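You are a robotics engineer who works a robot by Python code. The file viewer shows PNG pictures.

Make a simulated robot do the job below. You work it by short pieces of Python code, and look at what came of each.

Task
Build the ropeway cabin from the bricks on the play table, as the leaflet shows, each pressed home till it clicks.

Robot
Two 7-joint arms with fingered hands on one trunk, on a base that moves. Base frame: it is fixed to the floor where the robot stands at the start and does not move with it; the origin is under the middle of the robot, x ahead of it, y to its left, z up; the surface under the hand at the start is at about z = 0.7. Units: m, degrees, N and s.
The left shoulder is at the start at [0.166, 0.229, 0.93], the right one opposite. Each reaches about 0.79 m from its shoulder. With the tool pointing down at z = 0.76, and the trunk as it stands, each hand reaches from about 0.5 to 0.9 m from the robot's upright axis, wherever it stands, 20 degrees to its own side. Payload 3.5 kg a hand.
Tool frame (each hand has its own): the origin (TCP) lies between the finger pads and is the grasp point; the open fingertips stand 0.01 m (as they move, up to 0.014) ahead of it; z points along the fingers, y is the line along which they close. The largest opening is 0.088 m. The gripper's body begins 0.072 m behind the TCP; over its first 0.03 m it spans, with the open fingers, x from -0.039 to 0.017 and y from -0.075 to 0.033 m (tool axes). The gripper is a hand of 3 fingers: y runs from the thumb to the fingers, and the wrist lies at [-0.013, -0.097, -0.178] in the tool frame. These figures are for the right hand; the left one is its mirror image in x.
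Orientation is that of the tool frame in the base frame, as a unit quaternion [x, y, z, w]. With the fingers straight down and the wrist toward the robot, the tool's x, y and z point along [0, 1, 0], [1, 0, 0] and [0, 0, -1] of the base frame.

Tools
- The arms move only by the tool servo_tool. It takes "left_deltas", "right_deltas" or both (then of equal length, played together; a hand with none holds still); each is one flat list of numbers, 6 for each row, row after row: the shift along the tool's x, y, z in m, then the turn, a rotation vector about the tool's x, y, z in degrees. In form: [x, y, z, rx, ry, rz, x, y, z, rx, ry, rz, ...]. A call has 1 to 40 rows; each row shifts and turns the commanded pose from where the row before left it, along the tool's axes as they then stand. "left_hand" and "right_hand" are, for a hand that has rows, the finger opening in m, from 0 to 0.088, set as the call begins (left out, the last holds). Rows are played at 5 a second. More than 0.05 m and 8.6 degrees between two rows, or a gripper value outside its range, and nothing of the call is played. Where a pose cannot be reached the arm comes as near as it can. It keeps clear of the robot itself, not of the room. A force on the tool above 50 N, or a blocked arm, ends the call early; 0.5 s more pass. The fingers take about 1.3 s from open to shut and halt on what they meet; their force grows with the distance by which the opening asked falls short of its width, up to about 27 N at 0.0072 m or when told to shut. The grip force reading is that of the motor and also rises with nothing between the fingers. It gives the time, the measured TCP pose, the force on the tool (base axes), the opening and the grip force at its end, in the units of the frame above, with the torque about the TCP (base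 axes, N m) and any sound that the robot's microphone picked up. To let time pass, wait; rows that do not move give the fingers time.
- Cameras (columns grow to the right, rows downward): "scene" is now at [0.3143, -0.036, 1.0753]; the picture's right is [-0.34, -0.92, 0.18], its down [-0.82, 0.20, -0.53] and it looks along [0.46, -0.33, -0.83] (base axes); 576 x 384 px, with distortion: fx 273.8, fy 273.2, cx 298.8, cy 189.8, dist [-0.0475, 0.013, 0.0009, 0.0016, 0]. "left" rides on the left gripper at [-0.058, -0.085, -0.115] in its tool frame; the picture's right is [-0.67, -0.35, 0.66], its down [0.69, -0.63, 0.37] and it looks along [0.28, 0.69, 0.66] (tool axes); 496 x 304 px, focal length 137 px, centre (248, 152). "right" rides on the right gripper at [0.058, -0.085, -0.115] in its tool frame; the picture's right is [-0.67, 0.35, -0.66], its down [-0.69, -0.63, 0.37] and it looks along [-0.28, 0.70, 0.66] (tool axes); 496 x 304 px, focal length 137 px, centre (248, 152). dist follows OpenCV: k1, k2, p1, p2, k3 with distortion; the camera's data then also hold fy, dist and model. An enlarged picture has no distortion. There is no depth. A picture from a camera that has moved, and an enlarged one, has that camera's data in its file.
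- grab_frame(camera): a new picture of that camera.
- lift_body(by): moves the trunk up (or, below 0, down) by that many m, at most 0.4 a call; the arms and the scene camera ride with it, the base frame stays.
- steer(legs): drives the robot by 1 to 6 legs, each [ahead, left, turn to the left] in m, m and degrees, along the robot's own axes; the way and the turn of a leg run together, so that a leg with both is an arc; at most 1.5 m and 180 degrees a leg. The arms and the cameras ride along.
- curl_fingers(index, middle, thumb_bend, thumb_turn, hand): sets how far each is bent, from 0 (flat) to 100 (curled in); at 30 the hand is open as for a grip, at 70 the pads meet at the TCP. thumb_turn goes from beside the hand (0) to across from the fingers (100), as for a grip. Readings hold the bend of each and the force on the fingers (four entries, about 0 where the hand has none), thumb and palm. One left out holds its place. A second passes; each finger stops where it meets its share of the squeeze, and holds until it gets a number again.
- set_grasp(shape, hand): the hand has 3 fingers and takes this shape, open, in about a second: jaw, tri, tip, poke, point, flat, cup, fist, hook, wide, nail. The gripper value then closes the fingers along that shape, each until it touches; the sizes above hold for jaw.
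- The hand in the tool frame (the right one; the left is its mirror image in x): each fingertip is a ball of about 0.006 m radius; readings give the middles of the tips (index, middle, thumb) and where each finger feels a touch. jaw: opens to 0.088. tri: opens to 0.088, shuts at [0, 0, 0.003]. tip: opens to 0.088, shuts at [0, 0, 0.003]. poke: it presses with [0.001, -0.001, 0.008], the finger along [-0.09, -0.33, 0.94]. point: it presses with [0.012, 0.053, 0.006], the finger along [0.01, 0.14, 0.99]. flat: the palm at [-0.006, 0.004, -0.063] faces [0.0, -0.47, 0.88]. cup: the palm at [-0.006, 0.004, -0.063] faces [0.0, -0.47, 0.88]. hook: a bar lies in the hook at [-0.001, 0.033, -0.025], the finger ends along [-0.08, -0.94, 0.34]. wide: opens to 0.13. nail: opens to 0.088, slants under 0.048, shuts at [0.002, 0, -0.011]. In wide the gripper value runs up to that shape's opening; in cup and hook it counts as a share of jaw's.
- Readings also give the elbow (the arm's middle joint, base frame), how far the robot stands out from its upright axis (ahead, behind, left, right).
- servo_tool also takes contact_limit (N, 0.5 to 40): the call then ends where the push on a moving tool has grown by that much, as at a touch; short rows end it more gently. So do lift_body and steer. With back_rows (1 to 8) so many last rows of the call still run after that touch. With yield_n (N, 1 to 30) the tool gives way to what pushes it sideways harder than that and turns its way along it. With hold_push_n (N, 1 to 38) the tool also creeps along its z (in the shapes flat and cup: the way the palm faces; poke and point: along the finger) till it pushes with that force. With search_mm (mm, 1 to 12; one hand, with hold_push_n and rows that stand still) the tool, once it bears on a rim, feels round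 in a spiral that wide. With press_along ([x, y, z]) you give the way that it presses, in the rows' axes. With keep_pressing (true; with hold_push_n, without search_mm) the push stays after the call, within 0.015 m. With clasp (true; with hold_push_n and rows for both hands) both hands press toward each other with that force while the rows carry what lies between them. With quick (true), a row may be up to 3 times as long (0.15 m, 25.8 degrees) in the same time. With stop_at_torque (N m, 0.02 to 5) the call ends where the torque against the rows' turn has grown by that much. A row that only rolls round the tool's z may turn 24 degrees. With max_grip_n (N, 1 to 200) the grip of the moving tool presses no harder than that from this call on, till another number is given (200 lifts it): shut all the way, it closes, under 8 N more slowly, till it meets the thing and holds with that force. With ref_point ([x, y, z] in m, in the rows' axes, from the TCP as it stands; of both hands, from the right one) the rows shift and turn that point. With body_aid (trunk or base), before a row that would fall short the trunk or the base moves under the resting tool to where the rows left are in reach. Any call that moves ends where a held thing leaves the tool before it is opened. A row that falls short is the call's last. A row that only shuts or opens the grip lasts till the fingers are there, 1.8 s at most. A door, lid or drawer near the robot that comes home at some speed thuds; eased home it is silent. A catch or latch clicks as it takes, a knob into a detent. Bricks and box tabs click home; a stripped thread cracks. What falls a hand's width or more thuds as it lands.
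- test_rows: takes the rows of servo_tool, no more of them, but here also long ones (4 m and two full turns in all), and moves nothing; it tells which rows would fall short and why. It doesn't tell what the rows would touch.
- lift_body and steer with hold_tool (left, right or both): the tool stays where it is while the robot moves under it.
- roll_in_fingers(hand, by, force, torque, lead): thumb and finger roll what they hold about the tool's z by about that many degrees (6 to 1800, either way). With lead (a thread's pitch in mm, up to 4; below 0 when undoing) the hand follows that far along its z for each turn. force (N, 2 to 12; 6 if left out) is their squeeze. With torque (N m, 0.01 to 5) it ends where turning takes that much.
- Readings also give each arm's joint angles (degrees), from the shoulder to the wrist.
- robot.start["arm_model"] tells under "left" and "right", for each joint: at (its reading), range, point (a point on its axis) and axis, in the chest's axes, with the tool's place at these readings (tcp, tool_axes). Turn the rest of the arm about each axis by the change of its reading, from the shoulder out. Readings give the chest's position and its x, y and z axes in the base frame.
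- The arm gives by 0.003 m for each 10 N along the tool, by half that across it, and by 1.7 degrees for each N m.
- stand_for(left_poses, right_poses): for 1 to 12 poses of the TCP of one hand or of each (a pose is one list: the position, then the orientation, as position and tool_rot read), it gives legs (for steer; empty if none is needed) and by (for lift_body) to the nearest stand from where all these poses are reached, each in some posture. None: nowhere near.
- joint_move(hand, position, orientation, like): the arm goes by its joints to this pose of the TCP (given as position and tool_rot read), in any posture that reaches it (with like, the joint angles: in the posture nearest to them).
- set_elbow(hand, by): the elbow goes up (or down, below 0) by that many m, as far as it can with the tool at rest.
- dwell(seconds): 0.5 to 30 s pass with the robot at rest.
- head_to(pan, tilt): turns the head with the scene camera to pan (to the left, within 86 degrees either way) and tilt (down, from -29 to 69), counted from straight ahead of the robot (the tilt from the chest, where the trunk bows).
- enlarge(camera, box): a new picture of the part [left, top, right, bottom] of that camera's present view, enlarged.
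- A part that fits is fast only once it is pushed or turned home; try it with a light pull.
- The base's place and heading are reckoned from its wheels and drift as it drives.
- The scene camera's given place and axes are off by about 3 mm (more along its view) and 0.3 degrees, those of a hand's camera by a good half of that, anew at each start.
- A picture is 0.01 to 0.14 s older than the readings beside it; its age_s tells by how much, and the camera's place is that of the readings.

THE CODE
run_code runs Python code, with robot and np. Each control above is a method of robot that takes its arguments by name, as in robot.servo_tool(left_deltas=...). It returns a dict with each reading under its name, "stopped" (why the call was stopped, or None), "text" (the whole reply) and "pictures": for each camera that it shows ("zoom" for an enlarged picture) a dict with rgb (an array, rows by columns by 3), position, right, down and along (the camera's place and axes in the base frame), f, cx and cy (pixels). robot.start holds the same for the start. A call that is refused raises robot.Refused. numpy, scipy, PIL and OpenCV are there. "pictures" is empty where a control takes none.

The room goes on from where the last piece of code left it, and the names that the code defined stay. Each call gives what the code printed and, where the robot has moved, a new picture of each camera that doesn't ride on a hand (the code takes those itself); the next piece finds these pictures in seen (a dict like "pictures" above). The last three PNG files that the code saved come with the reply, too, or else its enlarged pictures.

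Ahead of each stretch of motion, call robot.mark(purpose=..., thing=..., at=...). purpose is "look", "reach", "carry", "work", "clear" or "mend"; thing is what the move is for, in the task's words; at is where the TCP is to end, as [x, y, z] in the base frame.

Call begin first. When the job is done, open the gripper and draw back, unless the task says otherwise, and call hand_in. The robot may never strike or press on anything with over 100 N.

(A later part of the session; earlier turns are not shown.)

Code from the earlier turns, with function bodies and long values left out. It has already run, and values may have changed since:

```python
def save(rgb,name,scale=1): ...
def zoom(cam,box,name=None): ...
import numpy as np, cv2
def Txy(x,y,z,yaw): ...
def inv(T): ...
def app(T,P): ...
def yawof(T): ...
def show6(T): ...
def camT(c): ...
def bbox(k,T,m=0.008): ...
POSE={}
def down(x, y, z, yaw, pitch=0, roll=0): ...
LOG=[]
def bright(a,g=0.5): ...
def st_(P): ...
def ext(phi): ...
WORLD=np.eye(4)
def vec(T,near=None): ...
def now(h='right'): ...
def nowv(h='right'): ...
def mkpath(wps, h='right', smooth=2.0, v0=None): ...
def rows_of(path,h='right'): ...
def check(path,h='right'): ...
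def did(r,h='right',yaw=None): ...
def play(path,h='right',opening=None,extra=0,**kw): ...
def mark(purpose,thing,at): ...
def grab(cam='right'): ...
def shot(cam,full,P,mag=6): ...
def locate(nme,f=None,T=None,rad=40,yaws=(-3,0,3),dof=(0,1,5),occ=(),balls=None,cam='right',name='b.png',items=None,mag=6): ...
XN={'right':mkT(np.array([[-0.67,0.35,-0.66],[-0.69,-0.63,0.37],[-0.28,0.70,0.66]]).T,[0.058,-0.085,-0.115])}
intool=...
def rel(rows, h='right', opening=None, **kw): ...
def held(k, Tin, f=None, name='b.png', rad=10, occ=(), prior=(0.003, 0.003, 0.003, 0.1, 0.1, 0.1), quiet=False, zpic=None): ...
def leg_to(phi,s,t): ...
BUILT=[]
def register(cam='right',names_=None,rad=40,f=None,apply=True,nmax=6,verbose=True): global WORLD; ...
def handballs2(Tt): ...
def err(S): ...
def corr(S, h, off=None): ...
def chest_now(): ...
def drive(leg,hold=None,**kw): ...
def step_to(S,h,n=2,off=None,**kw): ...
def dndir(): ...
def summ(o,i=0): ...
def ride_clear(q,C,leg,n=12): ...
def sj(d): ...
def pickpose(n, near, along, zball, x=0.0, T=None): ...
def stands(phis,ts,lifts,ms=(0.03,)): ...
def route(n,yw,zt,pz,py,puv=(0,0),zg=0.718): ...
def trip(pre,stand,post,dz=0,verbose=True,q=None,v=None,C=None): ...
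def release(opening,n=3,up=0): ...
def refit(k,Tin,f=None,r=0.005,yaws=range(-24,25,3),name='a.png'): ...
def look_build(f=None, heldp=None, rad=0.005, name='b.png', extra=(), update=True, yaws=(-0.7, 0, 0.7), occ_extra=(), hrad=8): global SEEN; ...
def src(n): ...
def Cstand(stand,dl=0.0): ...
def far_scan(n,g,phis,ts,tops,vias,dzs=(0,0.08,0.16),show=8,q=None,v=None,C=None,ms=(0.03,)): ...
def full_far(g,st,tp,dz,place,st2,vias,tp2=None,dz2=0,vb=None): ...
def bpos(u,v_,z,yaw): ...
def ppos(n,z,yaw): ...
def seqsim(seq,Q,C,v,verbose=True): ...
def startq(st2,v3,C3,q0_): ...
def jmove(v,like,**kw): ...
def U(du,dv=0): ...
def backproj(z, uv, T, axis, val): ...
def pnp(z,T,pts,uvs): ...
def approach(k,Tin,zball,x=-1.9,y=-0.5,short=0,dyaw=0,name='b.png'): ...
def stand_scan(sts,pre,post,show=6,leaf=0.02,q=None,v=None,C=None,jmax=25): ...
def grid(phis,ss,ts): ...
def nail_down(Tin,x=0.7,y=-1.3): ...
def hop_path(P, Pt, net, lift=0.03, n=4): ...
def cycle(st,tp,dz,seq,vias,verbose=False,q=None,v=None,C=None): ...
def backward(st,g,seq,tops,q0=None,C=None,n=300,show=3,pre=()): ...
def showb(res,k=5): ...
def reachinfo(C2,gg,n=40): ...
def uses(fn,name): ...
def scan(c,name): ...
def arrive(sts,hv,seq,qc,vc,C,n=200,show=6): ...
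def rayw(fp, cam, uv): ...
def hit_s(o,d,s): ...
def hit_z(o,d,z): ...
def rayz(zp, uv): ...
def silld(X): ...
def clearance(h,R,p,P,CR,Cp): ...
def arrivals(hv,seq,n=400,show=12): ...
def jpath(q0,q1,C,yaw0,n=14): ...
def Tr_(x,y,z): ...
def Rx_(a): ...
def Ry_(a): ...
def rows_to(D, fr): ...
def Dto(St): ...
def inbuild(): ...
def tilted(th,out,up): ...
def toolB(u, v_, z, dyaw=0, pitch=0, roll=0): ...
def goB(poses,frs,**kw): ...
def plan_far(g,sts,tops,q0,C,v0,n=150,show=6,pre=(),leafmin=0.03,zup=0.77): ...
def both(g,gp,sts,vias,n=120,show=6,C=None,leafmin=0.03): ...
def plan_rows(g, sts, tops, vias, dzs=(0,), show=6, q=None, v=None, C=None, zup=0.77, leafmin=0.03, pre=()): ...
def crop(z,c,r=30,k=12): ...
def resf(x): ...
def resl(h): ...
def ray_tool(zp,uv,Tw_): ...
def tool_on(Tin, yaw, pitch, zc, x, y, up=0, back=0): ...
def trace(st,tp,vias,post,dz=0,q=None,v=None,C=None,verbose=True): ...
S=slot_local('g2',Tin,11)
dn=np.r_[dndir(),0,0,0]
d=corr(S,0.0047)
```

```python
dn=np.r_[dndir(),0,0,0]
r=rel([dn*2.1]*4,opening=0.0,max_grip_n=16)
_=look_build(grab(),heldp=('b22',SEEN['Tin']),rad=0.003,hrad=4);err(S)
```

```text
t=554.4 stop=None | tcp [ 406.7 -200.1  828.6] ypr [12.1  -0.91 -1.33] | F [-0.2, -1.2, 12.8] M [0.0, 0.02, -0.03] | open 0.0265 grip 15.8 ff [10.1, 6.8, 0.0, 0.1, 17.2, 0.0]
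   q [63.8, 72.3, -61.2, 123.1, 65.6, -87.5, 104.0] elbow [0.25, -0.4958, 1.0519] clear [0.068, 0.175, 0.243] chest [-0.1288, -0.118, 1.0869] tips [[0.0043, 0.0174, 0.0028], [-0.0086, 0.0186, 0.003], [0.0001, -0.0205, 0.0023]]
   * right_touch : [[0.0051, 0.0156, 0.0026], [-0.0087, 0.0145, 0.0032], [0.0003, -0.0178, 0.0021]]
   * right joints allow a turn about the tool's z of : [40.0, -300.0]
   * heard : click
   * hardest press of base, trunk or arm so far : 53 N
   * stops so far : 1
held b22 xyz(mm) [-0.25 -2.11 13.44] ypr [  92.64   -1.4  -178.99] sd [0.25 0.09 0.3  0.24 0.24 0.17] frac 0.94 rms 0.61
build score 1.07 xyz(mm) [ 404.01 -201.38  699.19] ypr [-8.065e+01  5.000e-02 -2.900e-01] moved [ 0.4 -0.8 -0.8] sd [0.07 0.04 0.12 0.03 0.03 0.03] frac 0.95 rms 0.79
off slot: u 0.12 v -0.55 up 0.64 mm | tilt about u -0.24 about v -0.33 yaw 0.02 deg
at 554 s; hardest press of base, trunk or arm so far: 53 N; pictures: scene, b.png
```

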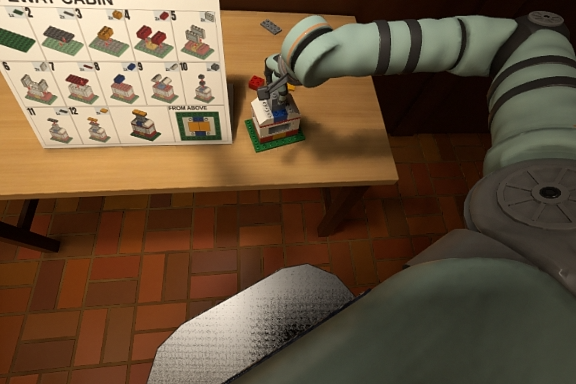

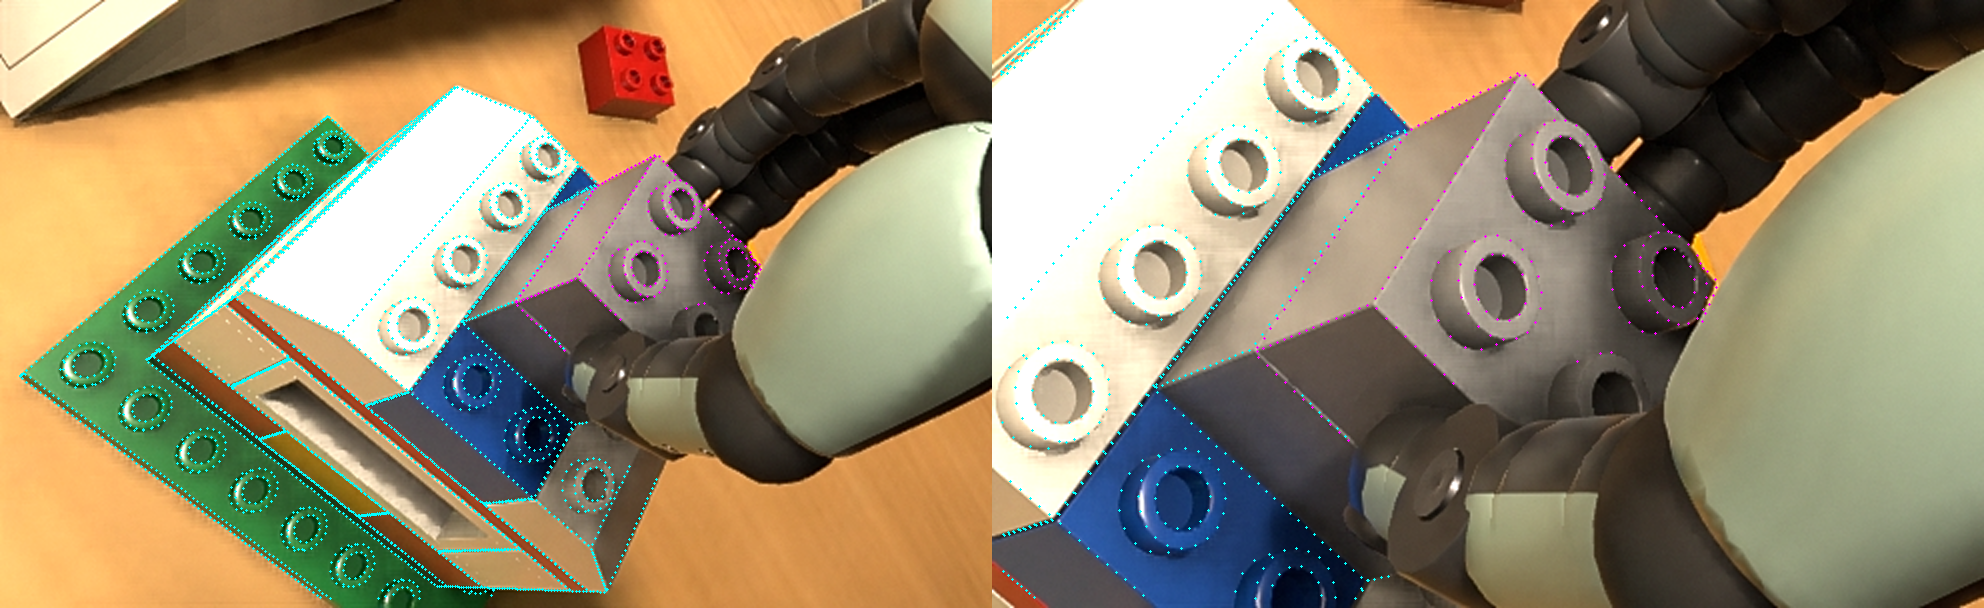

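```python
BUILT.append('g2')
for r_ in LOG:
    if r_.get('right_shape')=='nail':
        print(r_['time_s'],np.round(app(inv(WORLD),r_['right_position'])*1000,0),r_['right_opening'],r_['right_gripper_force'],r_['right_finger forces'][0],r_['right_finger forces'][4],r_['right_ft_force'][2],np.round(np.array(r_['right_fingertips'])[[0,2]]*1000,1).tolist(),(r_.get('stopped') or '')[:60])
```

```text
28.7 [ 649. -324.  726.] 0.0827 0.1 0.1 0.0 0.3 [[-0.4, 45.8, 3.4], [0.5, -49.3, 1.4]] 
30.0 [ 651. -326.  730.] 0.032 0.0 0.1 0.1 -0.1 [[1.9, 15.8, -14.1], [0.6, -18.1, -13.2]] 
34.0 [ 650. -328.  729.] 0.034 0.1 0.0 0.0 -0.6 [[0.9, 23.3, -10.1], [0.2, -23.5, -11.2]] 
37.0 [ 651. -327.  710.] 0.0419 0.1 0.1 0.1 0.3 [[1.2, 26.8, -11.4], [0.6, -27.1, -11.5]] 
39.0 [ 651. -326.  695.] 0.0424 0.1 0.5 0.1 0.7 [[-0.5, 27.3, -11.1], [0.6, -26.9, -11.8]] stopped in row 7 (right hand): the force on the tool changed
41.5 [ 651. -326.  695.] 0.0264 5.4 8.6 8.3 3.3 [[1.2, 17.7, -11.0], [1.7, -20.8, -11.6]] 
42.6 [ 652. -325.  723.] 0.0261 6.0 5.8 5.8 0.0 [[2.2, 18.5, -9.3], [2.4, -20.8, -11.0]] 
44.4 [ 560. -361.  722.] 0.0261 6.6 6.3 6.4 0.6 [[2.2, 18.5, -9.3], [0.8, -21.2, -11.4]] 
46.7 [ 432. -250.  746.] 0.0119 0.1 0.0 0.1 0.8 [[1.8, 9.7, -9.9], [2.3, -12.6, -12.2]] stopped in row 10 (right hand): the held thing left the tool
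48.9 [ 451. -292.  742.] 0.0001 6.7 0.0 0.0 0.4 [[3.7, 2.2, -9.7], [2.2, -5.1, -10.6]] 
104.9 [700. 132. 725.] 0.0778 0.2 0.0 0.0 0.3 [[0.5, 47.0, 2.0], [0.9, -47.4, 1.7]] 
106.9 [706. 138. 702.] 0.0418 0.0 0.1 0.0 -0.2 [[0.2, 27.1, -10.9], [0.2, -28.2, -11.0]] 
109.2 [706. 136. 696.] 0.042 0.1 0.1 0.0 -0.6 [[0.2, 27.1, -10.9], [0.8, -27.3, -11.2]] stopped in row 9 (right hand): the force on the tool changed
111.3 [706. 135. 695.] 0.0261 5.3 8.4 6.5 3.9 [[1.3, 17.9, -9.8], [1.1, -21.1, -10.6]] 
113.2 [717.  44. 709.] 0.0239 5.2 25.8 12.0 7.9 [[2.4, 18.5, -9.6], [1.3, -18.9, -11.9]] 
114.2 [717.  45. 720.] 0.0085 0.1 0.0 0.1 -0.3 [[2.9, 7.8, -10.4], [2.4, -12.8, -11.3]] stopped in row 3 (right hand): the held thing left the tool;
117.2 [722.  69. 702.] 0.0431 0.0 0.0 2.2 2.6 [[1.2, 26.3, -10.8], [1.6, -27.8, -11.4]] stopped in row 11 (right hand): the force on the tool change
119.0 [722.  76. 702.] 0.0417 0.1 0.0 0.0 -1.1 [[1.2, 26.3, -10.8], [-0.3, -28.0, -10.9]] 
121.2 [720.  75. 696.] 0.0417 0.1 0.0 0.1 -0.1 [[1.2, 26.3, -10.8], [-0.3, -28.0, -10.9]] stopped in row 8 (right hand): the force on the tool changed
123.5 [721.  74. 696.] 0.0265 4.3 6.5 5.8 2.8 [[0.5, 17.9, -10.7], [1.2, -21.4, -10.7]] 
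125.1 [711.  18. 710.] 0.026 4.4 4.2 5.2 0.8 [[0.6, 17.9, -10.2], [1.2, -21.4, -10.7]] 
127.6 [710.  18. 721.] 0.043 0.0 0.1 0.1 -0.2 [[0.0, 28.3, -10.0], [0.5, -30.0, -10.1]] 
324.9 [ 605. -396.  731.] 0.0766 0.1 0.0 0.0 0.1 [[-0.1, 47.4, 2.0], [-0.2, -49.8, 1.2]] 
326.5 [ 606. -395.  712.] 0.0405 0.0 0.0 0.1 -0.5 [[1.2, 25.6, -10.5], [0.0, -27.5, -9.8]] 
327.3 [ 607. -395.  698.] 0.0419 0.0 0.0 0.0 0.5 [[1.8, 27.0, -11.4], [0.5, -28.1, -10.9]] 
328.4 [ 607. -395.  696.] 0.0419 0.1 0.2 0.0 0.3 [[0.7, 26.3, -11.1], [0.5, -28.1, -10.9]] stopped in row 3 (right hand): the force on the tool changed
330.4 [ 606. -394.  696.] 0.0277 3.3 6.2 4.5 3.2 [[1.0, 17.9, -11.1], [0.8, -21.8, -10.9]] 
332.2 [ 732. -382.  710.] 0.0257 4.0 6.4 6.9 3.4 [[1.8, 17.6, -9.8], [1.5, -20.9, -11.2]] 
334.2 [ 734. -381.  744.] 0.0438 0.0 0.0 0.2 0.7 [[1.3, 28.6, -9.9], [0.1, -28.8, -11.1]] 
357.4 [ 360. -707. 1008.] 0.0799 0.1 0.0 0.0 -0.5 [[0.5, 48.8, 2.2], [-0.2, -48.4, 2.0]] 
362.7 [ 756.   27. 1009.] 0.0767 0.0 0.1 0.0 0.3 [[1.1, 50.1, 2.3], [0.2, -49.9, 1.0]] 
368.0 [701.  13. 776.] 0.0429 0.1 0.0 0.1 0.4 [[1.4, 26.0, -10.2], [0.5, -27.7, -11.7]] 
369.3 [705.  15. 707.] 0.0429 0.1 0.0 0.0 -0.5 [[1.4, 26.0, -10.2], [0.5, -27.7, -11.7]] 
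369.9 [703.  15. 698.] 0.0429 0.1 0.0 0.0 -0.6 [[1.4, 26.0, -10.2], [0.5, -27.7, -11.7]] 
371.1 [703.  14. 696.] 0.0426 0.0 0.4 0.1 0.5 [[1.4, 26.0, -10.2], [-0.6, -28.2, -12.2]] stopped in row 4 (right hand): the force on the tool changed
373.1 [702.  15. 695.] 0.0275 3.9 5.9 5.9 3.3 [[0.5, 18.0, -11.4], [1.2, -21.6, -11.1]] 
374.8 [823.  64. 724.] 0.0265 4.3 4.7 3.1 0.0 [[2.6, 18.2, -11.3], [1.4, -21.2, -10.5]] 
375.3 [822.  64. 722.] 0.0271 4.0 8.6 5.3 3.0 [[0.9, 18.2, -11.0], [1.4, -20.2, -12.0]] 
377.6 [823.  64. 756.] 0.0462 0.0 0.0 0.0 -0.2 [[0.0, 29.1, -11.2], [1.1, -30.1, -11.5]] 
at 554 s; hardest press of base, trunk or arm so far: 53 N; pictures: none, as the robot has not moved
```

```python
_CS=np.array([[58,-85,-115,28],[30,-80,-135,25],[-13,-97,-178,50],[-8,-55,-120,42],[-5,-20,-85,35],[0,-35,-50,20],[0,40,-30,18],[0,0,0,30]])/1000
def cabclear(path):
    out=[];Bi=inv(POSE['base'])
    for w in np.atleast_2d(np.array(path,float)):
        X=app(Bi@down(*w),_CS[:,:3]);d=[]
        for hx,hy,hz in ((.064,.048,.011),(.048,.032,.100),(.032,.016,.148)):
            d.append(np.linalg.norm(np.maximum(np.c_[np.abs(X[:,0])-hx,np.abs(X[:,1])-hy,X[:,2]-hz],0),axis=1)-_CS[:,3])
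        out.append(np.min(d))
    return np.array(out)
gK=pickpose('black',74,False,-0.007);gR=np.array(ppos('red22',0.7225,79)+(0,0));print(gK,gR)
print('cab',cabclear([gK,gR,np.array(ppos('red22',0.73,79)+(0,0)),np.array(ppos('tileA',0.696,66)+(0,0))]))
v=nowv();C,q=chest_now();vi=[(v[0],v[1],0.885,v[3])]
post=[(gK[0],gK[1],0.75,gK[3]),tuple(gK),(gK[0],gK[1],0.73,gK[3]),(gR[0],gR[1],0.735,gR[3]),tuple(gR),(gR[0],gR[1],0.76,gR[3]),(gR[0]+0.02,gR[1]-0.06,0.88,60)]
for st in [(ph,round(float(-(ext(ph)+0.03)),3),t) for ph in (30,40,50) for t in (0.08,0.16,0.24,0.30)]:
    x=trace(st,(0.42,0.14,0.85,60),vi,post,verbose=False)
    if x['o2']['err'][0]<0.003: print(st,np.round(x['leg'],2),st_(x['carry'][:3]).round(2),x['carry'][3].round(0),'\n   up',summ(x['o1']),x['rc'],'\n   dn',summ(x['o2']))
```

```text
[ 0.73548496 -0.36253464  0.696      73.84070387  0.          0.        ] [ 0.55555328 -0.1751233   0.7225     79.          0.          0.        ]
cab [0.24969979 0.02625742 0.03168767 0.04969378]
(30, -0.262, 0.16) [ 0.08 -0.2   5.61] [0.25 0.21 0.85] 54.0 
   up err 0.000 leaf 0.069 self 0.243 wall 0.185 mar 50 j4 20 jump 22 q [ 59.  81. -52.  89. 114. -54.  -6.] elbow z 1.07 [0.137 0.098 0.03 ] 
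   dn err 0.001 leaf 0.082 self 0.209 wall 0.060 mar 36 j4 15 jump 18 q [ 76.  71. -64. 107.  91. -59.  37.] elbow z 1.08
(30, -0.262, 0.24) [ 0.12 -0.13  5.61] [0.25 0.13 0.85] 54.0 
   up err 0.001 leaf 0.069 self 0.243 wall 0.185 mar 35 j4 20 jump 26 q [ 52.  91. -51.  89. 129. -51. -23.] elbow z 1.10 [0.213 0.099 0.03 ] 
   dn err 0.000 leaf 0.082 self 0.223 wall 0.060 mar 27 j4 19 jump 17 q [ 71.  86. -64. 115.  96. -51.  27.] elbow z 1.11
(30, -0.262, 0.3) [ 0.14 -0.07  5.61] [0.24 0.07 0.85] 54.0 
   up err 0.001 leaf 0.069 self 0.243 wall 0.186 mar 21 j4 20 jump 31 q [ 46.  97. -52.  86. 143. -50. -37.] elbow z 1.11 [0.262 0.098 0.03 ] 
   dn err 0.000 leaf 0.082 self 0.229 wall 0.060 mar 18 j4 15 jump 18 q [ 68.  97. -66. 117. 104. -43.  13.] elbow z 1.14
(40, -0.263, 0.08) [ 0.02 -0.27 15.61] [0.25 0.17 0.85] 44.0 
   up err 0.001 leaf 0.069 self 0.243 wall 0.185 mar 55 j4 20 jump 24 q [ 56.  88. -54.  94. 109. -47.   4.] elbow z 1.09 [0.179 0.098 0.03 ] 
   dn err 0.000 leaf 0.082 self 0.222 wall 0.060 mar 38 j4 28 jump 16 q [ 76.  74. -65. 107.  87. -59.  46.] elbow z 1.09
(40, -0.263, 0.16) [ 0.06 -0.2  15.61] [0.23 0.1  0.85] 44.0 
   up err 0.001 leaf 0.069 self 0.243 wall 0.184 mar 38 j4 20 jump 27 q [ 48. 100. -54.  96. 126. -39. -17.] elbow z 1.13 [0.251 0.098 0.03 ] 
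   dn err 0.000 leaf 0.082 self 0.239 wall 0.060 mar 27 j4 28 jump 14 q [ 73.  90. -68. 116.  89. -49.  39.] elbow z 1.12
(40, -0.263, 0.24) [ 0.1  -0.14 15.61] [0.21 0.02 0.85] 44.0 
   up err 0.001 leaf 0.069 self 0.243 wall 0.186 mar 11 j4 19 jump 33 q [ 44. 109. -62.  95. 153. -36. -46.] elbow z 1.16 [0.273 0.098 0.03 ] 
   dn err 0.001 leaf 0.082 self 0.248 wall 0.060 mar 8 j4 22 jump 17 q [ 82. 105. -86. 122.  95. -36.  24.] elbow z 1.17
(50, -0.258, 0.08) [-0.   -0.28 25.61] [0.21 0.06 0.85] 34.0 
   up err 0.000 leaf 0.069 self 0.243 wall 0.186 mar 40 j4 19 jump 25 q [ 46. 107. -59. 102. 122. -30.  -9.] elbow z 1.16 [0.273 0.098 0.03 ] 
   dn err 0.000 leaf 0.082 self 0.243 wall 0.060 mar 24 j4 27 jump 16 q [ 77.  93. -74. 117.  84. -48.  51.] elbow z 1.14
at 554 s; hardest press of base, trunk or arm so far: 53 N; pictures: none, as the robot has not moved
```

```python
post2=post[:-1]+[(gR[0]-0.01,gR[1]-0.03,0.86,65),bpos(30,30,175,25),bpos(0,0,142,9.3),bpos(0,0,175,9.3)]
for st in [(ph,round(float(-(ext(ph)+m)),3),t) for ph in (20,30,40,50) for t in (0.0,0.06,0.12,0.18) for m in (0.03,0.07)]:
    x=trace(st,(0.42,0.14,0.85,60),vi,post2,verbose=False)
    if x['o2']['err'][0]<0.003: print(st,np.round(x['leg'],2),'mar up %.0f'%x['o1']['mar'][0],summ(x['o2']))
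```

```text
(30, -0.262, 0.12) [ 0.06 -0.23  5.61] mar up 55 err 0.000 leaf 0.060 self 0.138 wall 0.060 mar 9 j4 4 jump 21 q [  97.   42.  -82.  127.   97. -124.  163.] elbow z 1.10
(30, -0.262, 0.18) [ 0.09 -0.18  5.61] mar up 46 err 0.000 leaf 0.060 self 0.109 wall 0.060 mar 6 j4 4 jump 19 q [  93.   52.  -81.  139.   97. -127.  166.] elbow z 1.10
(40, -0.263, 0.0) [-0.02 -0.34 15.61] mar up 64 err 0.001 leaf 0.060 self 0.174 wall 0.060 mar 12 j4 4 jump 21 q [  99.   37.  -83.  110.   98. -121.  160.] elbow z 1.10
(40, -0.263, 0.06) [ 1.000e-02 -2.900e-01  1.561e+01] mar up 58 err 0.000 leaf 0.060 self 0.165 wall 0.060 mar 5 j4 16 jump 18 q [  97.   46.  -83.  124.  100. -125.  167.] elbow z 1.11
(40, -0.263, 0.12) [ 0.04 -0.24 15.61] mar up 48 err 0.000 leaf 0.060 self 0.127 wall 0.060 mar 1 j4 5 jump 19 q [ 102.   55.  -91.  137.   98. -119.  171.] elbow z 1.14
(50, -0.258, 0.0) [-0.05 -0.34 25.61] mar up 53 err 0.001 leaf 0.060 self 0.192 wall 0.060 mar 1 j4 18 jump 17 q [  97.   50.  -84.  121.  103. -126.  171.] elbow z 1.11
(50, -0.298, 0.06) [-0.05 -0.27 25.61] mar up 40 err 0.001 leaf 0.060 self 0.175 wall 0.060 mar 7 j4 11 jump 19 q [  92.   64.  -83.  132.   97. -122.  165.] elbow z 1.11
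at 554 s; hardest press of base, trunk or arm so far: 53 N; pictures: none, as the robot has not moved
```

```python
st=(35,-0.263,0.20);x=trace(st,(0.44,0.15,0.84,62),vi,post)
mark('clear','grey 2x2 brick',bpos(0,0,185,0)[:3])
r=release(0.05,n=2)
mark('reach','black 2x4 plate',gK[:3]);v=nowv()
pth=mkpath([(v[0],v[1],0.875,v[3]),(v[0]+0.01,v[1]-0.06,0.88,v[3]+15),tuple(x['carry'])]);o=check(pth);assert o['ok'] and o['leaf'].min()>0.035
print(cabclear(pth).round(3))
r=play(pth,max_grip_n=200)
r=did(robot.set_grasp(shape='nail',hand='right'))
C,q=chest_now();leg=leg_to(*st);rc=ride_clear(q,C,leg,n=12);print(rc);assert rc[0]>0.04 and rc[1]>0.04 and rc[2]>0.02
r=drive(leg)
f=grab();register(f=f)
Tl,z=locate('black',f,rad=25);Tr,z2_=locate('red22',f,rad=15,name='a.png')
```

```text
(35, -0.263, 0.2) (0.44, 0.15, 0.84, 62) 0 carry [0.26 0.12 0.84] 51.0 
   up err 0.001 leaf 0.069 self 0.243 wall 0.185 mar 35 j4 20 jump 27 q [ 51.  89. -51.  86. 129. -50. -23.] elbow z 1.09 [0.23 0.08 0.03] 
   dn err 0.000 leaf 0.082 self 0.232 wall 0.057 mar 28 j4 28 jump 14 q [ 70.  88. -64. 116.  92. -51.  33.] elbow z 1.11
t=555.3 stop=None | tcp [ 406.  -200.8  825.2] ypr [12.02 -0.58 -1.29] | F [-0.5, 0.8, -0.2] M [-0.02, 0.03, -0.04] | open 0.0336 grip 0.0 ff [0.1, 0.1, 0.0, 0.0, 0.0, 0.0]
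   q [63.6, 72.3, -61.3, 123.4, 65.5, -87.7, 104.3] elbow [0.2466, -0.4957, 1.0473] clear [0.069, 0.171, 0.243] chest [-0.1262, -0.1192, 1.0887] tips [[0.0046, 0.0219, 0.0037], [-0.009, 0.0225, 0.0034], [-0.0002, -0.0243, 0.0026]]
   * right joints allow a turn about the tool's z of : [40.0, -300.0]
   * hardest press of base, trunk or arm so far : 53 N
   * stops so far : 1
sim: rows 9 ikerr 0.0002 leaf 0.070@0 table/wall 0.182 self 0.244 jointmargin 19(j4) q_end [ 51.  90. -52.  86. 129. -49. -23.] elbow [ 0.189 -0.57   1.09 ]
test: every row is in reach
[-0.03  -0.02  -0.002  0.006  0.031  0.065  0.095  0.118  0.127]
t=557.9 stop=None | tcp [ 497.9 -383.4  842.5] ypr [51.45 -0.22 -0.29] | F [0.5, 0.2, 0.0] M [0.0, 0.01, -0.02] | open 0.0484 grip 0.1 ff [0.0, 0.0, 0.0, 0.1, 0.0, 0.0]
   q [50.7, 90.0, -51.3, 86.7, 127.5, -48.9, -22.1] elbow [0.1909, -0.5619, 1.0945] clear [0.228, 0.189, 0.256] chest [-0.1269, -0.1201, 1.0902] tips [[0.0053, 0.0303, 0.0026], [-0.0087, 0.0313, 0.0029], [0.0005, -0.0319, 0.0018]]
   * right joints allow a turn about the tool's z of : [20.0, -90.0]
   * hardest press of base, trunk or arm so far : 53 N
   * stops so far : 1
t=558.8 stop=None | tcp [ 498.3 -383.8  842.5] ypr [51.45 -0.07 -0.22] | F [0.3, 0.3, 0.6] M [-0.01, 0.02, 0.02] | open 0.0780 grip 0.1 ff [0.0, 0.1, 0.0, 0.0, 0.0, 0.1]
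   q [50.7, 90.0, -51.3, 86.6, 127.6, -49.0, -22.1] elbow [0.1909, -0.5619, 1.0945] clear [0.228, 0.189, 0.256] chest [-0.1267, -0.1202, 1.0902] tips [[0.0003, 0.0493, 0.0023], [-0.0081, -0.0033, -0.0356], [-0.0007, -0.0496, 0.0014]]
   * hardest press of base, trunk or arm so far : 53 N
   * stops so far : 1
[0.228 0.08  0.03 ]
t=561.0 stop=None | tcp [ 685.2 -381.6  839.2] ypr [61.97  0.    0.  ] | F [-0.3, 1.0, -0.3] M [0.0, 0.01, 0.05] | open 0.0780 grip 0.2 ff [0.0, 0.0, 0.0, 0.1, 0.0, 0.1]
   q [50.7, 89.9, -51.3, 86.5, 127.6, -49.0, -22.2] elbow [0.4138, -0.6077, 1.0916] clear [0.285, 0.077, 0.256] chest [0.026, -0.2316, 1.089] tips [[-0.0005, 0.0504, 0.002], [-0.0074, -0.0031, -0.0402], [-0.0002, -0.0512, 0.0012]]
   * hardest press of base, trunk or arm so far : 53 N
   * stops so far : 1
   stand [34.89  -0.264  0.197]
reg [('tileB', 1.01, 0.91, [3.2, -4.2], -0.25), ('black', 0.82, 0.87, [4.0, -5.4], -0.79), ('tileA', 1.0, 0.91, [3.9, -5.0], 0.01), ('red22', 0.93, 0.93, [4.0, -5.3], -0.22), ('grey24', 0.88, 0.87, [2.8, -5.2], -0.14)]
shift mm [ 3.6 -5.1] yaw -0.05 resid 0.9
black score 0.83 xyz(mm) [ 736.56 -363.74  700.  ] ypr [163.11   0.     0.  ] shift [ 0.3 -0.3  0. ] frac 0.87 rms 0.65 
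   6dof xyz(mm) [ 737.76 -363.4   697.95] ypr [162.91   0.57   0.66] sd [0.36 0.15 0.62 0.34 0.35 0.16] 0.55
red22 score 1.01 xyz(mm) [ 555.75 -175.41  700.  ] ypr [54.19  0.    0.  ] shift [ 0.2 -0.3  0. ] frac 0.94 rms 0.75 
   6dof xyz(mm) [ 555.52 -172.82  697.59] ypr [ 5.408e+01 -5.300e-01 -4.000e-02] sd [0.09 0.53 0.52 0.24 0.23 0.2 ] 0.48
at 565 s; hardest press of base, trunk or arm so far: 53 N; pictures: scene, b.png, a.png
```

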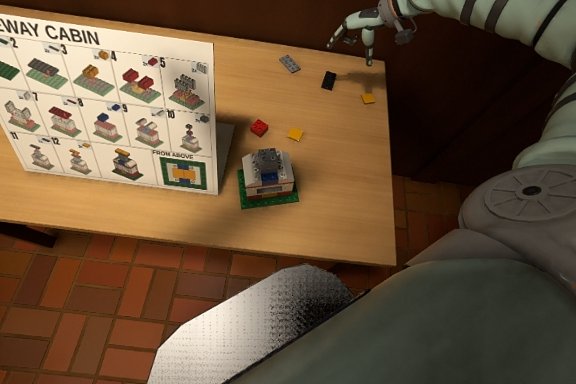

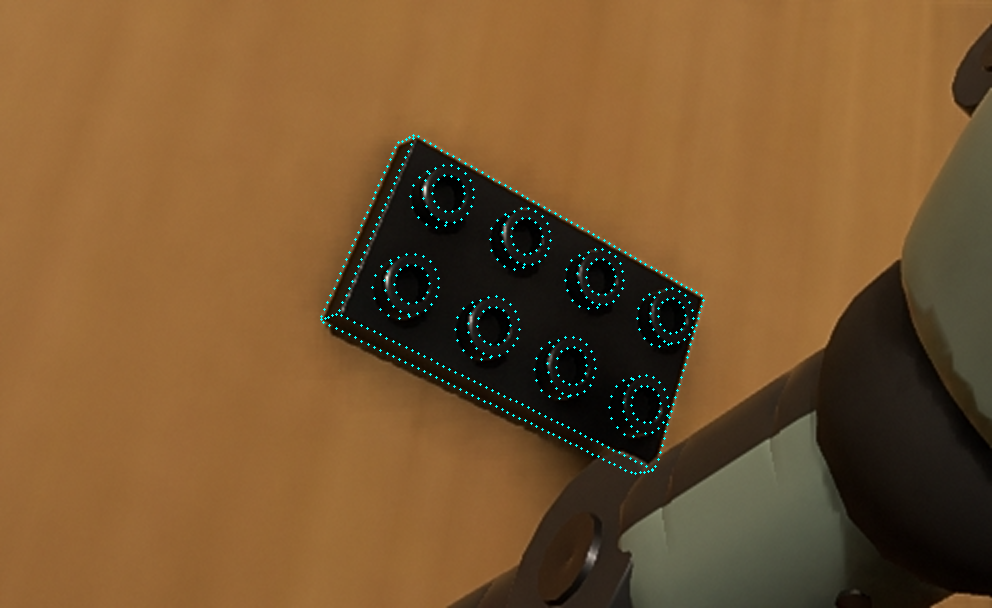

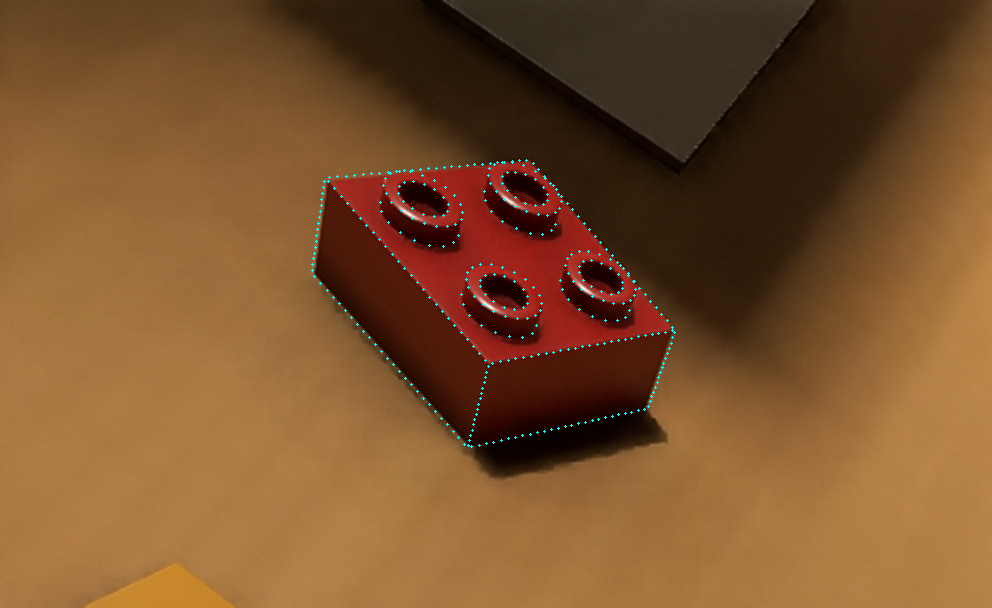

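```python
POSE['black']=Txy(Tl[0,3]+0.0003,Tl[1,3]+0.0002,0.7,163.4);POSE['red22']=Tr
yw=73.4;P=POSE['black'][:3,3]-down(0,0,0,yw)[:3,:3]@[0.0007,-0.0013,0]
pth=mkpath([(P[0]-0.008,P[1]-0.003,0.765,yw-1),(P[0],P[1],0.735,yw),(P[0],P[1],0.713,yw)]);o=check(pth);assert o['ok']
r=play(pth,opening=0.042)
f=grab();Tl,z=locate('black',f,rad=15);Tin=intool(Tl,z);print(show6(Tin),show6(intool(z['fit6'],z)))
save(bright(z['rgb'],0.5),'a.png',2)
```

```text
sim: rows 6 ikerr 0.0002 leaf 0.282@0 table/wall 0.055 self 0.231 jointmargin 28(j5) q_end [ 55.  60. -48.  41. 136. -65. -55.] elbow [ 0.455 -0.513  0.981]
test: every row is in reach
t=569.9 stop=None | tcp [ 736.3 -362.9  716.1] ypr [73.32  0.    0.  ] | F [0.2, 0.5, 0.2] M [-0.01, -0.01, -0.04] | open 0.0429 grip 0.1 ff [0.0, 0.0, 0.0, 0.0, 0.0, 0.0]
   q [54.4, 59.7, -46.0, 41.5, 134.3, -65.9, -54.6] elbow [0.4547, -0.5038, 0.984] clear [0.328, 0.062, 0.231] chest [0.0238, -0.2299, 1.0903] tips [[0.0003, 0.0266, -0.011], [-0.0074, -0.0031, -0.0402], [-0.0004, -0.028, -0.0116]]
   * right joints allow a turn about the tool's z of : [30.0, -10.0]
   * hardest press of base, trunk or arm so far : 53 N
   * stops so far : 1
black score 0.87 xyz(mm) [ 736.45 -362.18  700.  ] ypr [162.97   0.     0.  ] shift [-0.4  1.4  0. ] frac 0.91 rms 0.66 
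   6dof xyz(mm) [ 736.61 -362.12  699.75] ypr [162.88   0.33   0.6 ] sd [0.18 0.19 0.33 0.33 0.35 0.22] 0.6
xyz(mm) [-0.2   1.21 16.49] ypr [ 3.4000e-01  1.2000e-01 -1.7982e+02] xyz(mm) [-0.34  1.3  16.74] ypr [   0.43   -0.21 -179.21]
at 570 s; hardest press of base, trunk or arm so far: 53 N; pictures: scene, b.png, a.png
```

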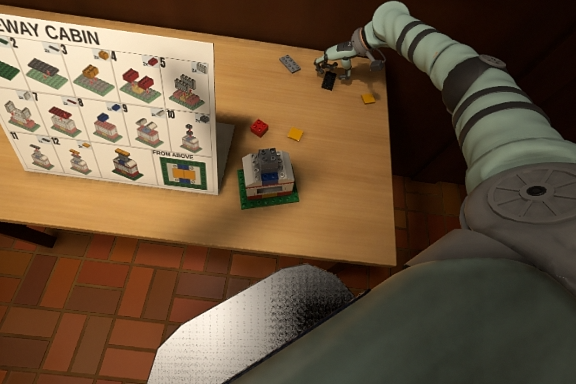

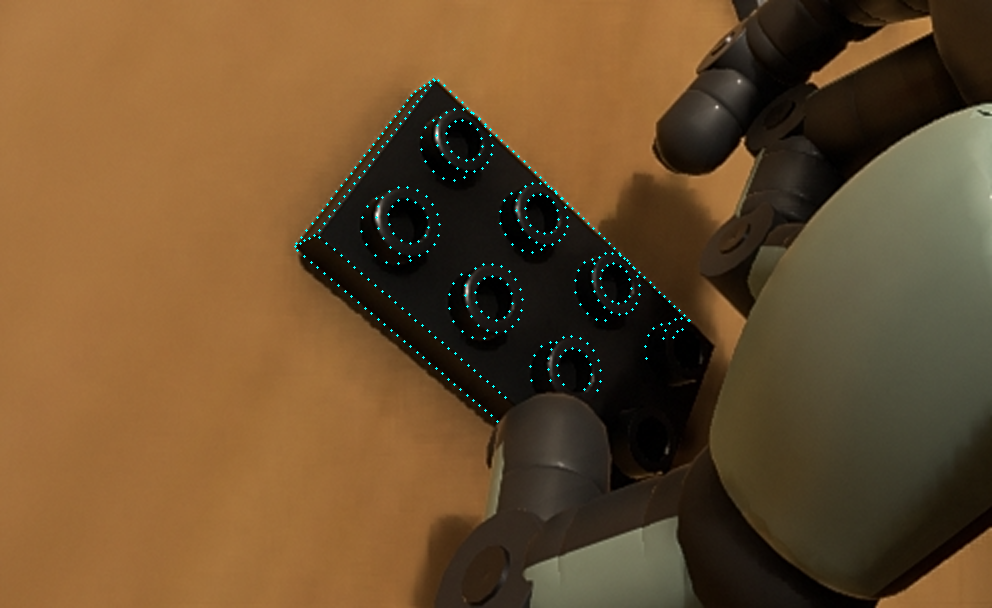

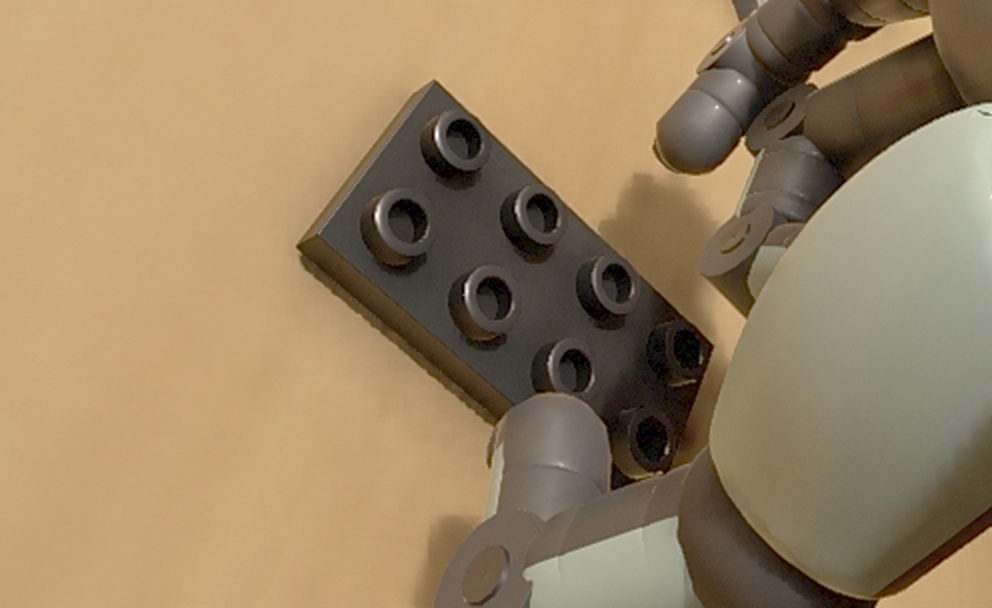

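```python
r=nail_down(Tin)
f=grab();Tk,z=held('p24',Tr_(0,0,0)@np.block([[Tin[:3,:3],np.array([[0.0007],[-0.0013],[-0.004]])],[np.zeros((1,3)),np.ones((1,1))]]),f,rad=8)
P=now()@Tk;P=Txy(P[0,3],P[1,3],0.7,yawof(P));print(show6(P))
Pt=Txy(POSE['red22'][0,3],POSE['red22'][1,3],0.7,yawof(P)+4)
def hop_long(P,Pt,net,lift,step=0.047):
    v=nowv();dy=(yawof(Pt)-yawof(P)+180)%360-180
    e=vec(Txy(Pt[0,3],Pt[1,3],0,yawof(Pt))@inv(Txy(P[0,3],P[1,3],0,yawof(P)))@down(*v),v[3]+dy);L=np.linalg.norm((e-v)[:2])
    a=0.02/L;b_=1-0.018/L;n=int(np.ceil((b_-a)*L/step));ks=np.r_[np.linspace(a,b_,n+1),1.0]
    zs=np.r_[0.020,np.linspace(0.026,lift,n-1) if n>2 else [lift]*(n-1),lift-0.002,net+0.004]
    out=[v+np.array([0,0,0.009,0,0,0])]
    for k,z_ in zip(ks,zs): w=v+(e-v)*k;w[2]=v[2]+z_;out.append(w)
    w=e.copy();w[2]=v[2]+net;out.append(w);return out
hp=hop_long(P,Pt,0.0265,0.040);print(np.round(np.array(hp)[:,:4],3));o=check(hp);print(cabclear(hp).round(3),np.abs(np.diff(o['Q'],axis=0)).max(1).round(0))
```

```text
t=570.7 stop=None | tcp [ 738.4 -360.3  698.1] ypr [73.32 -0.1   0.13] | F [1.0, 0.3, 0.2] M [0.03, -0.03, 0.01] | open 0.0429 grip 0.1 ff [0.0, 0.0, 0.0, 0.0, 0.0, 0.0]
   q [55.1, 56.1, -45.2, 35.5, 134.4, -66.7, -58.2] elbow [0.4552, -0.4893, 0.9727] clear [0.324, 0.044, 0.226] chest [0.0241, -0.2296, 1.0902] tips [[0.0003, 0.0266, -0.011], [-0.0074, -0.0031, -0.0402], [-0.0004, -0.028, -0.0116]]
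   * right joints allow a turn about the tool's z of : [30.0, 0.0]
   * hardest press of base, trunk or arm so far : 53 N
   * stops so far : 1
t=572.0 stop=stopped in row 4 (right hand): the force on the tool changed by as much as was asked; the commanded pose now lies on the row's line, as far along as the tool got | tcp [ 738.8 -359.8  696.3] ypr [73.32  0.    0.  ] | F [0.6, 0.4, 0.9] M [0.05, 0.04, -0.04] | open 0.0429 grip 0.1 ff [0.4, 0.0, 0.1, 0.0, 0.0, 0.1]
   q [55.6, 55.1, -45.0, 33.7, 134.3, -67.0, -58.9] elbow [0.4558, -0.4804, 0.9768] clear [0.324, 0.042, 0.224] chest [0.0238, -0.2298, 1.0903] tips [[0.0003, 0.0266, -0.011], [-0.0074, -0.0031, -0.0402], [-0.0004, -0.028, -0.0116]]
   * right_touch : [[0.0034, 0.0249, -0.0042], None, None]
   * right joints allow a turn about the tool's z of : [30.0, 0.0]
   * hardest press of base, trunk or arm so far : 53 N
   * stops so far : 1
   * stopped in row 4 (right hand) : the force on the tool changed by as much as was asked; the commanded pose now lies on the row's line, as far along as the tool got
held p24 xyz(mm) [ 1.23 -2.53 -3.15] ypr [ 3.9000e-01 -1.3000e-01 -1.7936e+02] sd [0.17 0.2  0.29 0.32 0.35 0.22] frac 0.93 rms 0.64
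xyz(mm) [ 736.87 -361.91  700.  ] ypr [162.93   0.     0.  ]
[[ 0.739 -0.36   0.705 73.322]
 [ 0.725 -0.345  0.716 73.629]
 [ 0.694 -0.314  0.722 74.312]
 [ 0.663 -0.282  0.727 74.995]
 [ 0.632 -0.25   0.732 75.679]
 [ 0.601 -0.218  0.736 76.362]
 [ 0.57  -0.186  0.734 77.045]
 [ 0.558 -0.173  0.727 77.322]
 [ 0.558 -0.173  0.723 77.322]]
sim: rows 9 ikerr 0.0001 leaf 0.086@8 table/wall 0.051 self 0.226 jointmargin 30(j5) q_end [ 58.  64. -66.  97.  85. -40.   7.] elbow [ 0.453 -0.523  0.999]
test: every row is in reach
[0.253 0.236 0.194 0.153 0.114 0.077 0.044 0.029 0.026] [13. 16. 11. 11. 12. 12.  5.  0.]
at 572 s; hardest press of base, trunk or arm so far: 53 N; pictures: scene, b.png
```

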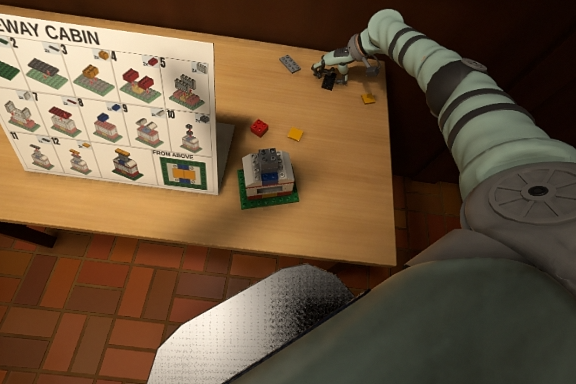

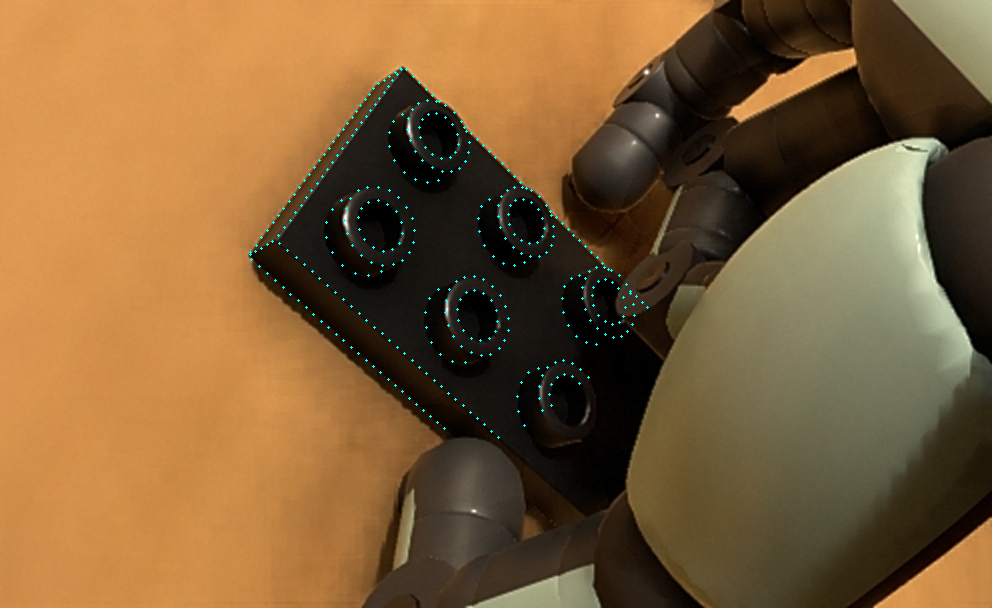

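```python
rw=rows_of(hp)
mark('carry','black 2x4 plate',hp[-1][:3])
r=rel([(0,0,0)]*3,opening=0.0,max_grip_n=4,hold_push_n=3)
assert 0.02<r['right_opening']<0.034
r=did(robot.servo_tool(right_deltas=[float(x) for x in np.ravel(rw)]),'right',77)
if not r['stopped'] and r['right_opening']>0.02 and r['right_ft_force'][2]<1.5:
    r=rel([(0,0,1.5)]*5,contact_limit=1.2)
f=grab();z=shot('right',f,bbox('p24',now()@Tk,0.012));save(bright(z['rgb'],0.55),'a.png',2)
```

```text
t=573.9 stop=None | tcp [ 739.3 -361.2  694.4] ypr [73.32  0.    0.  ] | F [-0.8, -2.3, 3.1] M [-0.01, 0.01, -0.01] | open 0.0285 grip 4.4 ff [5.7, 0.0, 0.1, 0.1, 6.1, 0.1]
   q [56.0, 54.5, -44.9, 32.4, 134.3, -67.3, -59.5] elbow [0.4572, -0.48, 0.976] clear [0.325, 0.04, 0.223] chest [0.0233, -0.2297, 1.0902] tips [[0.0014, 0.018, -0.0115], [-0.0081, -0.0027, -0.0461], [0.0015, -0.0219, -0.0126]]
   * left_mean force : [-0.17, 0.04, -0.06]
   * right_mean force : [-0.94, -1.01, 3.53]
   * right_touch : [[0.002, 0.0144, -0.0091], None, [-0.0002, -0.0182, -0.0092]]
   * right joints allow a turn about the tool's z of : [30.0, 0.0]
   * hardest press of base, trunk or arm so far : 53 N
   * stops so far : 1
t=576.3 stop=None | tcp [ 558.1 -171.3  720.1] ypr [77.24  0.13  0.1 ] | F [-0.2, -0.1, -0.4] M [0.04, -0.01, -0.01] | open 0.0266 grip 4.0 ff [4.3, 0.0, 0.1, 0.0, 3.4, 0.0]
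   q [56.4, 63.0, -63.7, 96.8, 83.7, -41.3, 6.9] elbow [0.454, -0.5101, 0.9943] clear [0.084, 0.066, 0.234] chest [0.0236, -0.2293, 1.0907] tips [[0.0014, 0.018, -0.0115], [-0.0081, -0.0027, -0.0461], [0.0013, -0.0205, -0.0127]]
   * right_touch : [[-0.0009, 0.0144, -0.0062], None, [-0.0022, -0.0166, -0.0055]]
   * right joints allow a turn about the tool's z of : [160.0, -230.0]
   * hardest press of base, trunk or arm so far : 53 N
   * stops so far : 1
t=577.6 stop=None | tcp [ 557.1 -173.6  713.7] ypr [77.24  0.13  0.1 ] | F [0.1, 0.1, 0.4] M [-0.01, 0.02, 0.01] | open 0.0266 grip 4.0 ff [4.3, 0.0, 0.1, 0.1, 3.5, 0.0]
   q [55.6, 62.8, -63.8, 96.4, 83.3, -40.6, 6.3] elbow [0.4533, -0.514, 0.9923] clear [0.086, 0.06, 0.234] chest [0.0236, -0.2294, 1.0907] tips [[0.0014, 0.018, -0.0115], [-0.0081, -0.0027, -0.0461], [0.0013, -0.0205, -0.0127]]
   * right_touch : [[0.0004, 0.0139, -0.0063], None, [-0.0017, -0.0165, -0.0053]]
   * right joints allow a turn about the tool's z of : [160.0, -230.0]
   * hardest press of base, trunk or arm so far : 53 N
   * stops so far : 1
at 578 s; hardest press of base, trunk or arm so far: 53 N; pictures: scene, a.png
```

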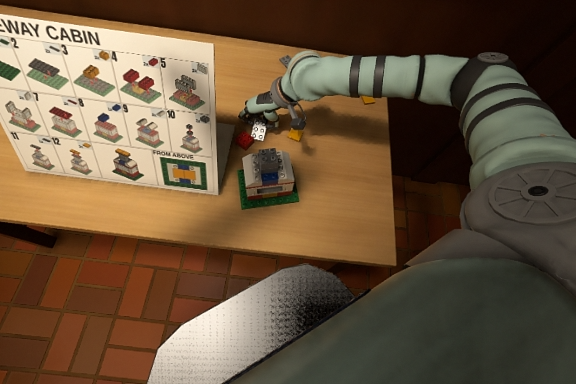

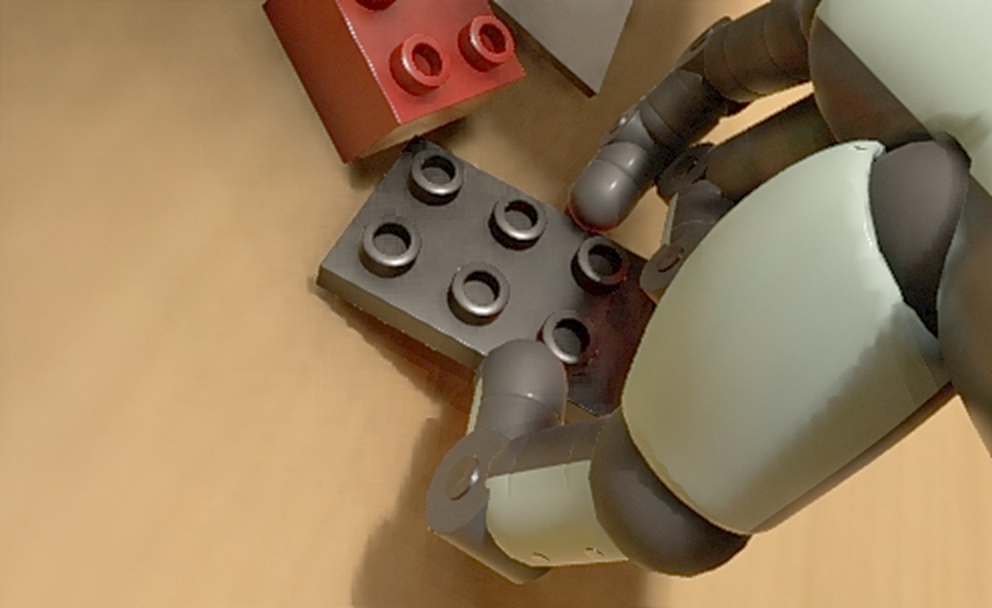

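```python
Tw=inv(WORLD)@camT(f)@inv(XN['right']);b=handballs2(Tw)
T0=Tw@Tk
Tq=pnp(z,T0,[(31.9,-15.9,0),(31.9,-15.9,6.4),(31.9,15.9,6.4),(24,-8,10.4),(24,8,10.4),(8,-8,10.4),(8,8,10.4),(-8,-8,10.4),(-8,8,10.4)] if Tk[1,1]>0 else [(31.9,15.9,0),(31.9,15.9,6.4),(31.9,-15.9,6.4),(24,8,10.4),(24,-8,10.4),(8,8,10.4),(8,-8,10.4),(-8,8,10.4),(-8,-8,10.4)],[(316,283),(321,268),(420,137),(391,243),(437,170),(479,288),(520,216),(570,334),(600,257)])
print(show6(Tq),'in tool',show6(inv(Tw)@Tq))
for p in [(.032,.016,0),(.032,-.016,0),(-.032,.016,0),(-.032,-.016,0)]: print((app(Tq,p)*1000).round(1))
zr=shot('right',f,bbox('b22',Txy(0.525,-0.14,0.7,54),0.02));save(bright(zr['rgb'],0.6),'b.png',2)
fs=grab('scene');zs_=zoom('scene',(205,95,305,165));save(bright(zs_['rgb'],0.7),'c.png',2)
```

```text
res 2.7
xyz(mm) [ 558.17 -172.21  712.02] ypr [166.74  25.84  -2.68] in tool xyz(mm) [-1.5  -0.59  2.32] ypr [  0.44 -25.84 177.35]
[ 526.8 -181.2  697.4]
[ 533.5 -150.   698.7]
[ 582.9 -194.4  725.3]
[ 589.5 -163.2  726.6]
at 578 s; hardest press of base, trunk or arm so far: 53 N; pictures: b.png, c.png
```

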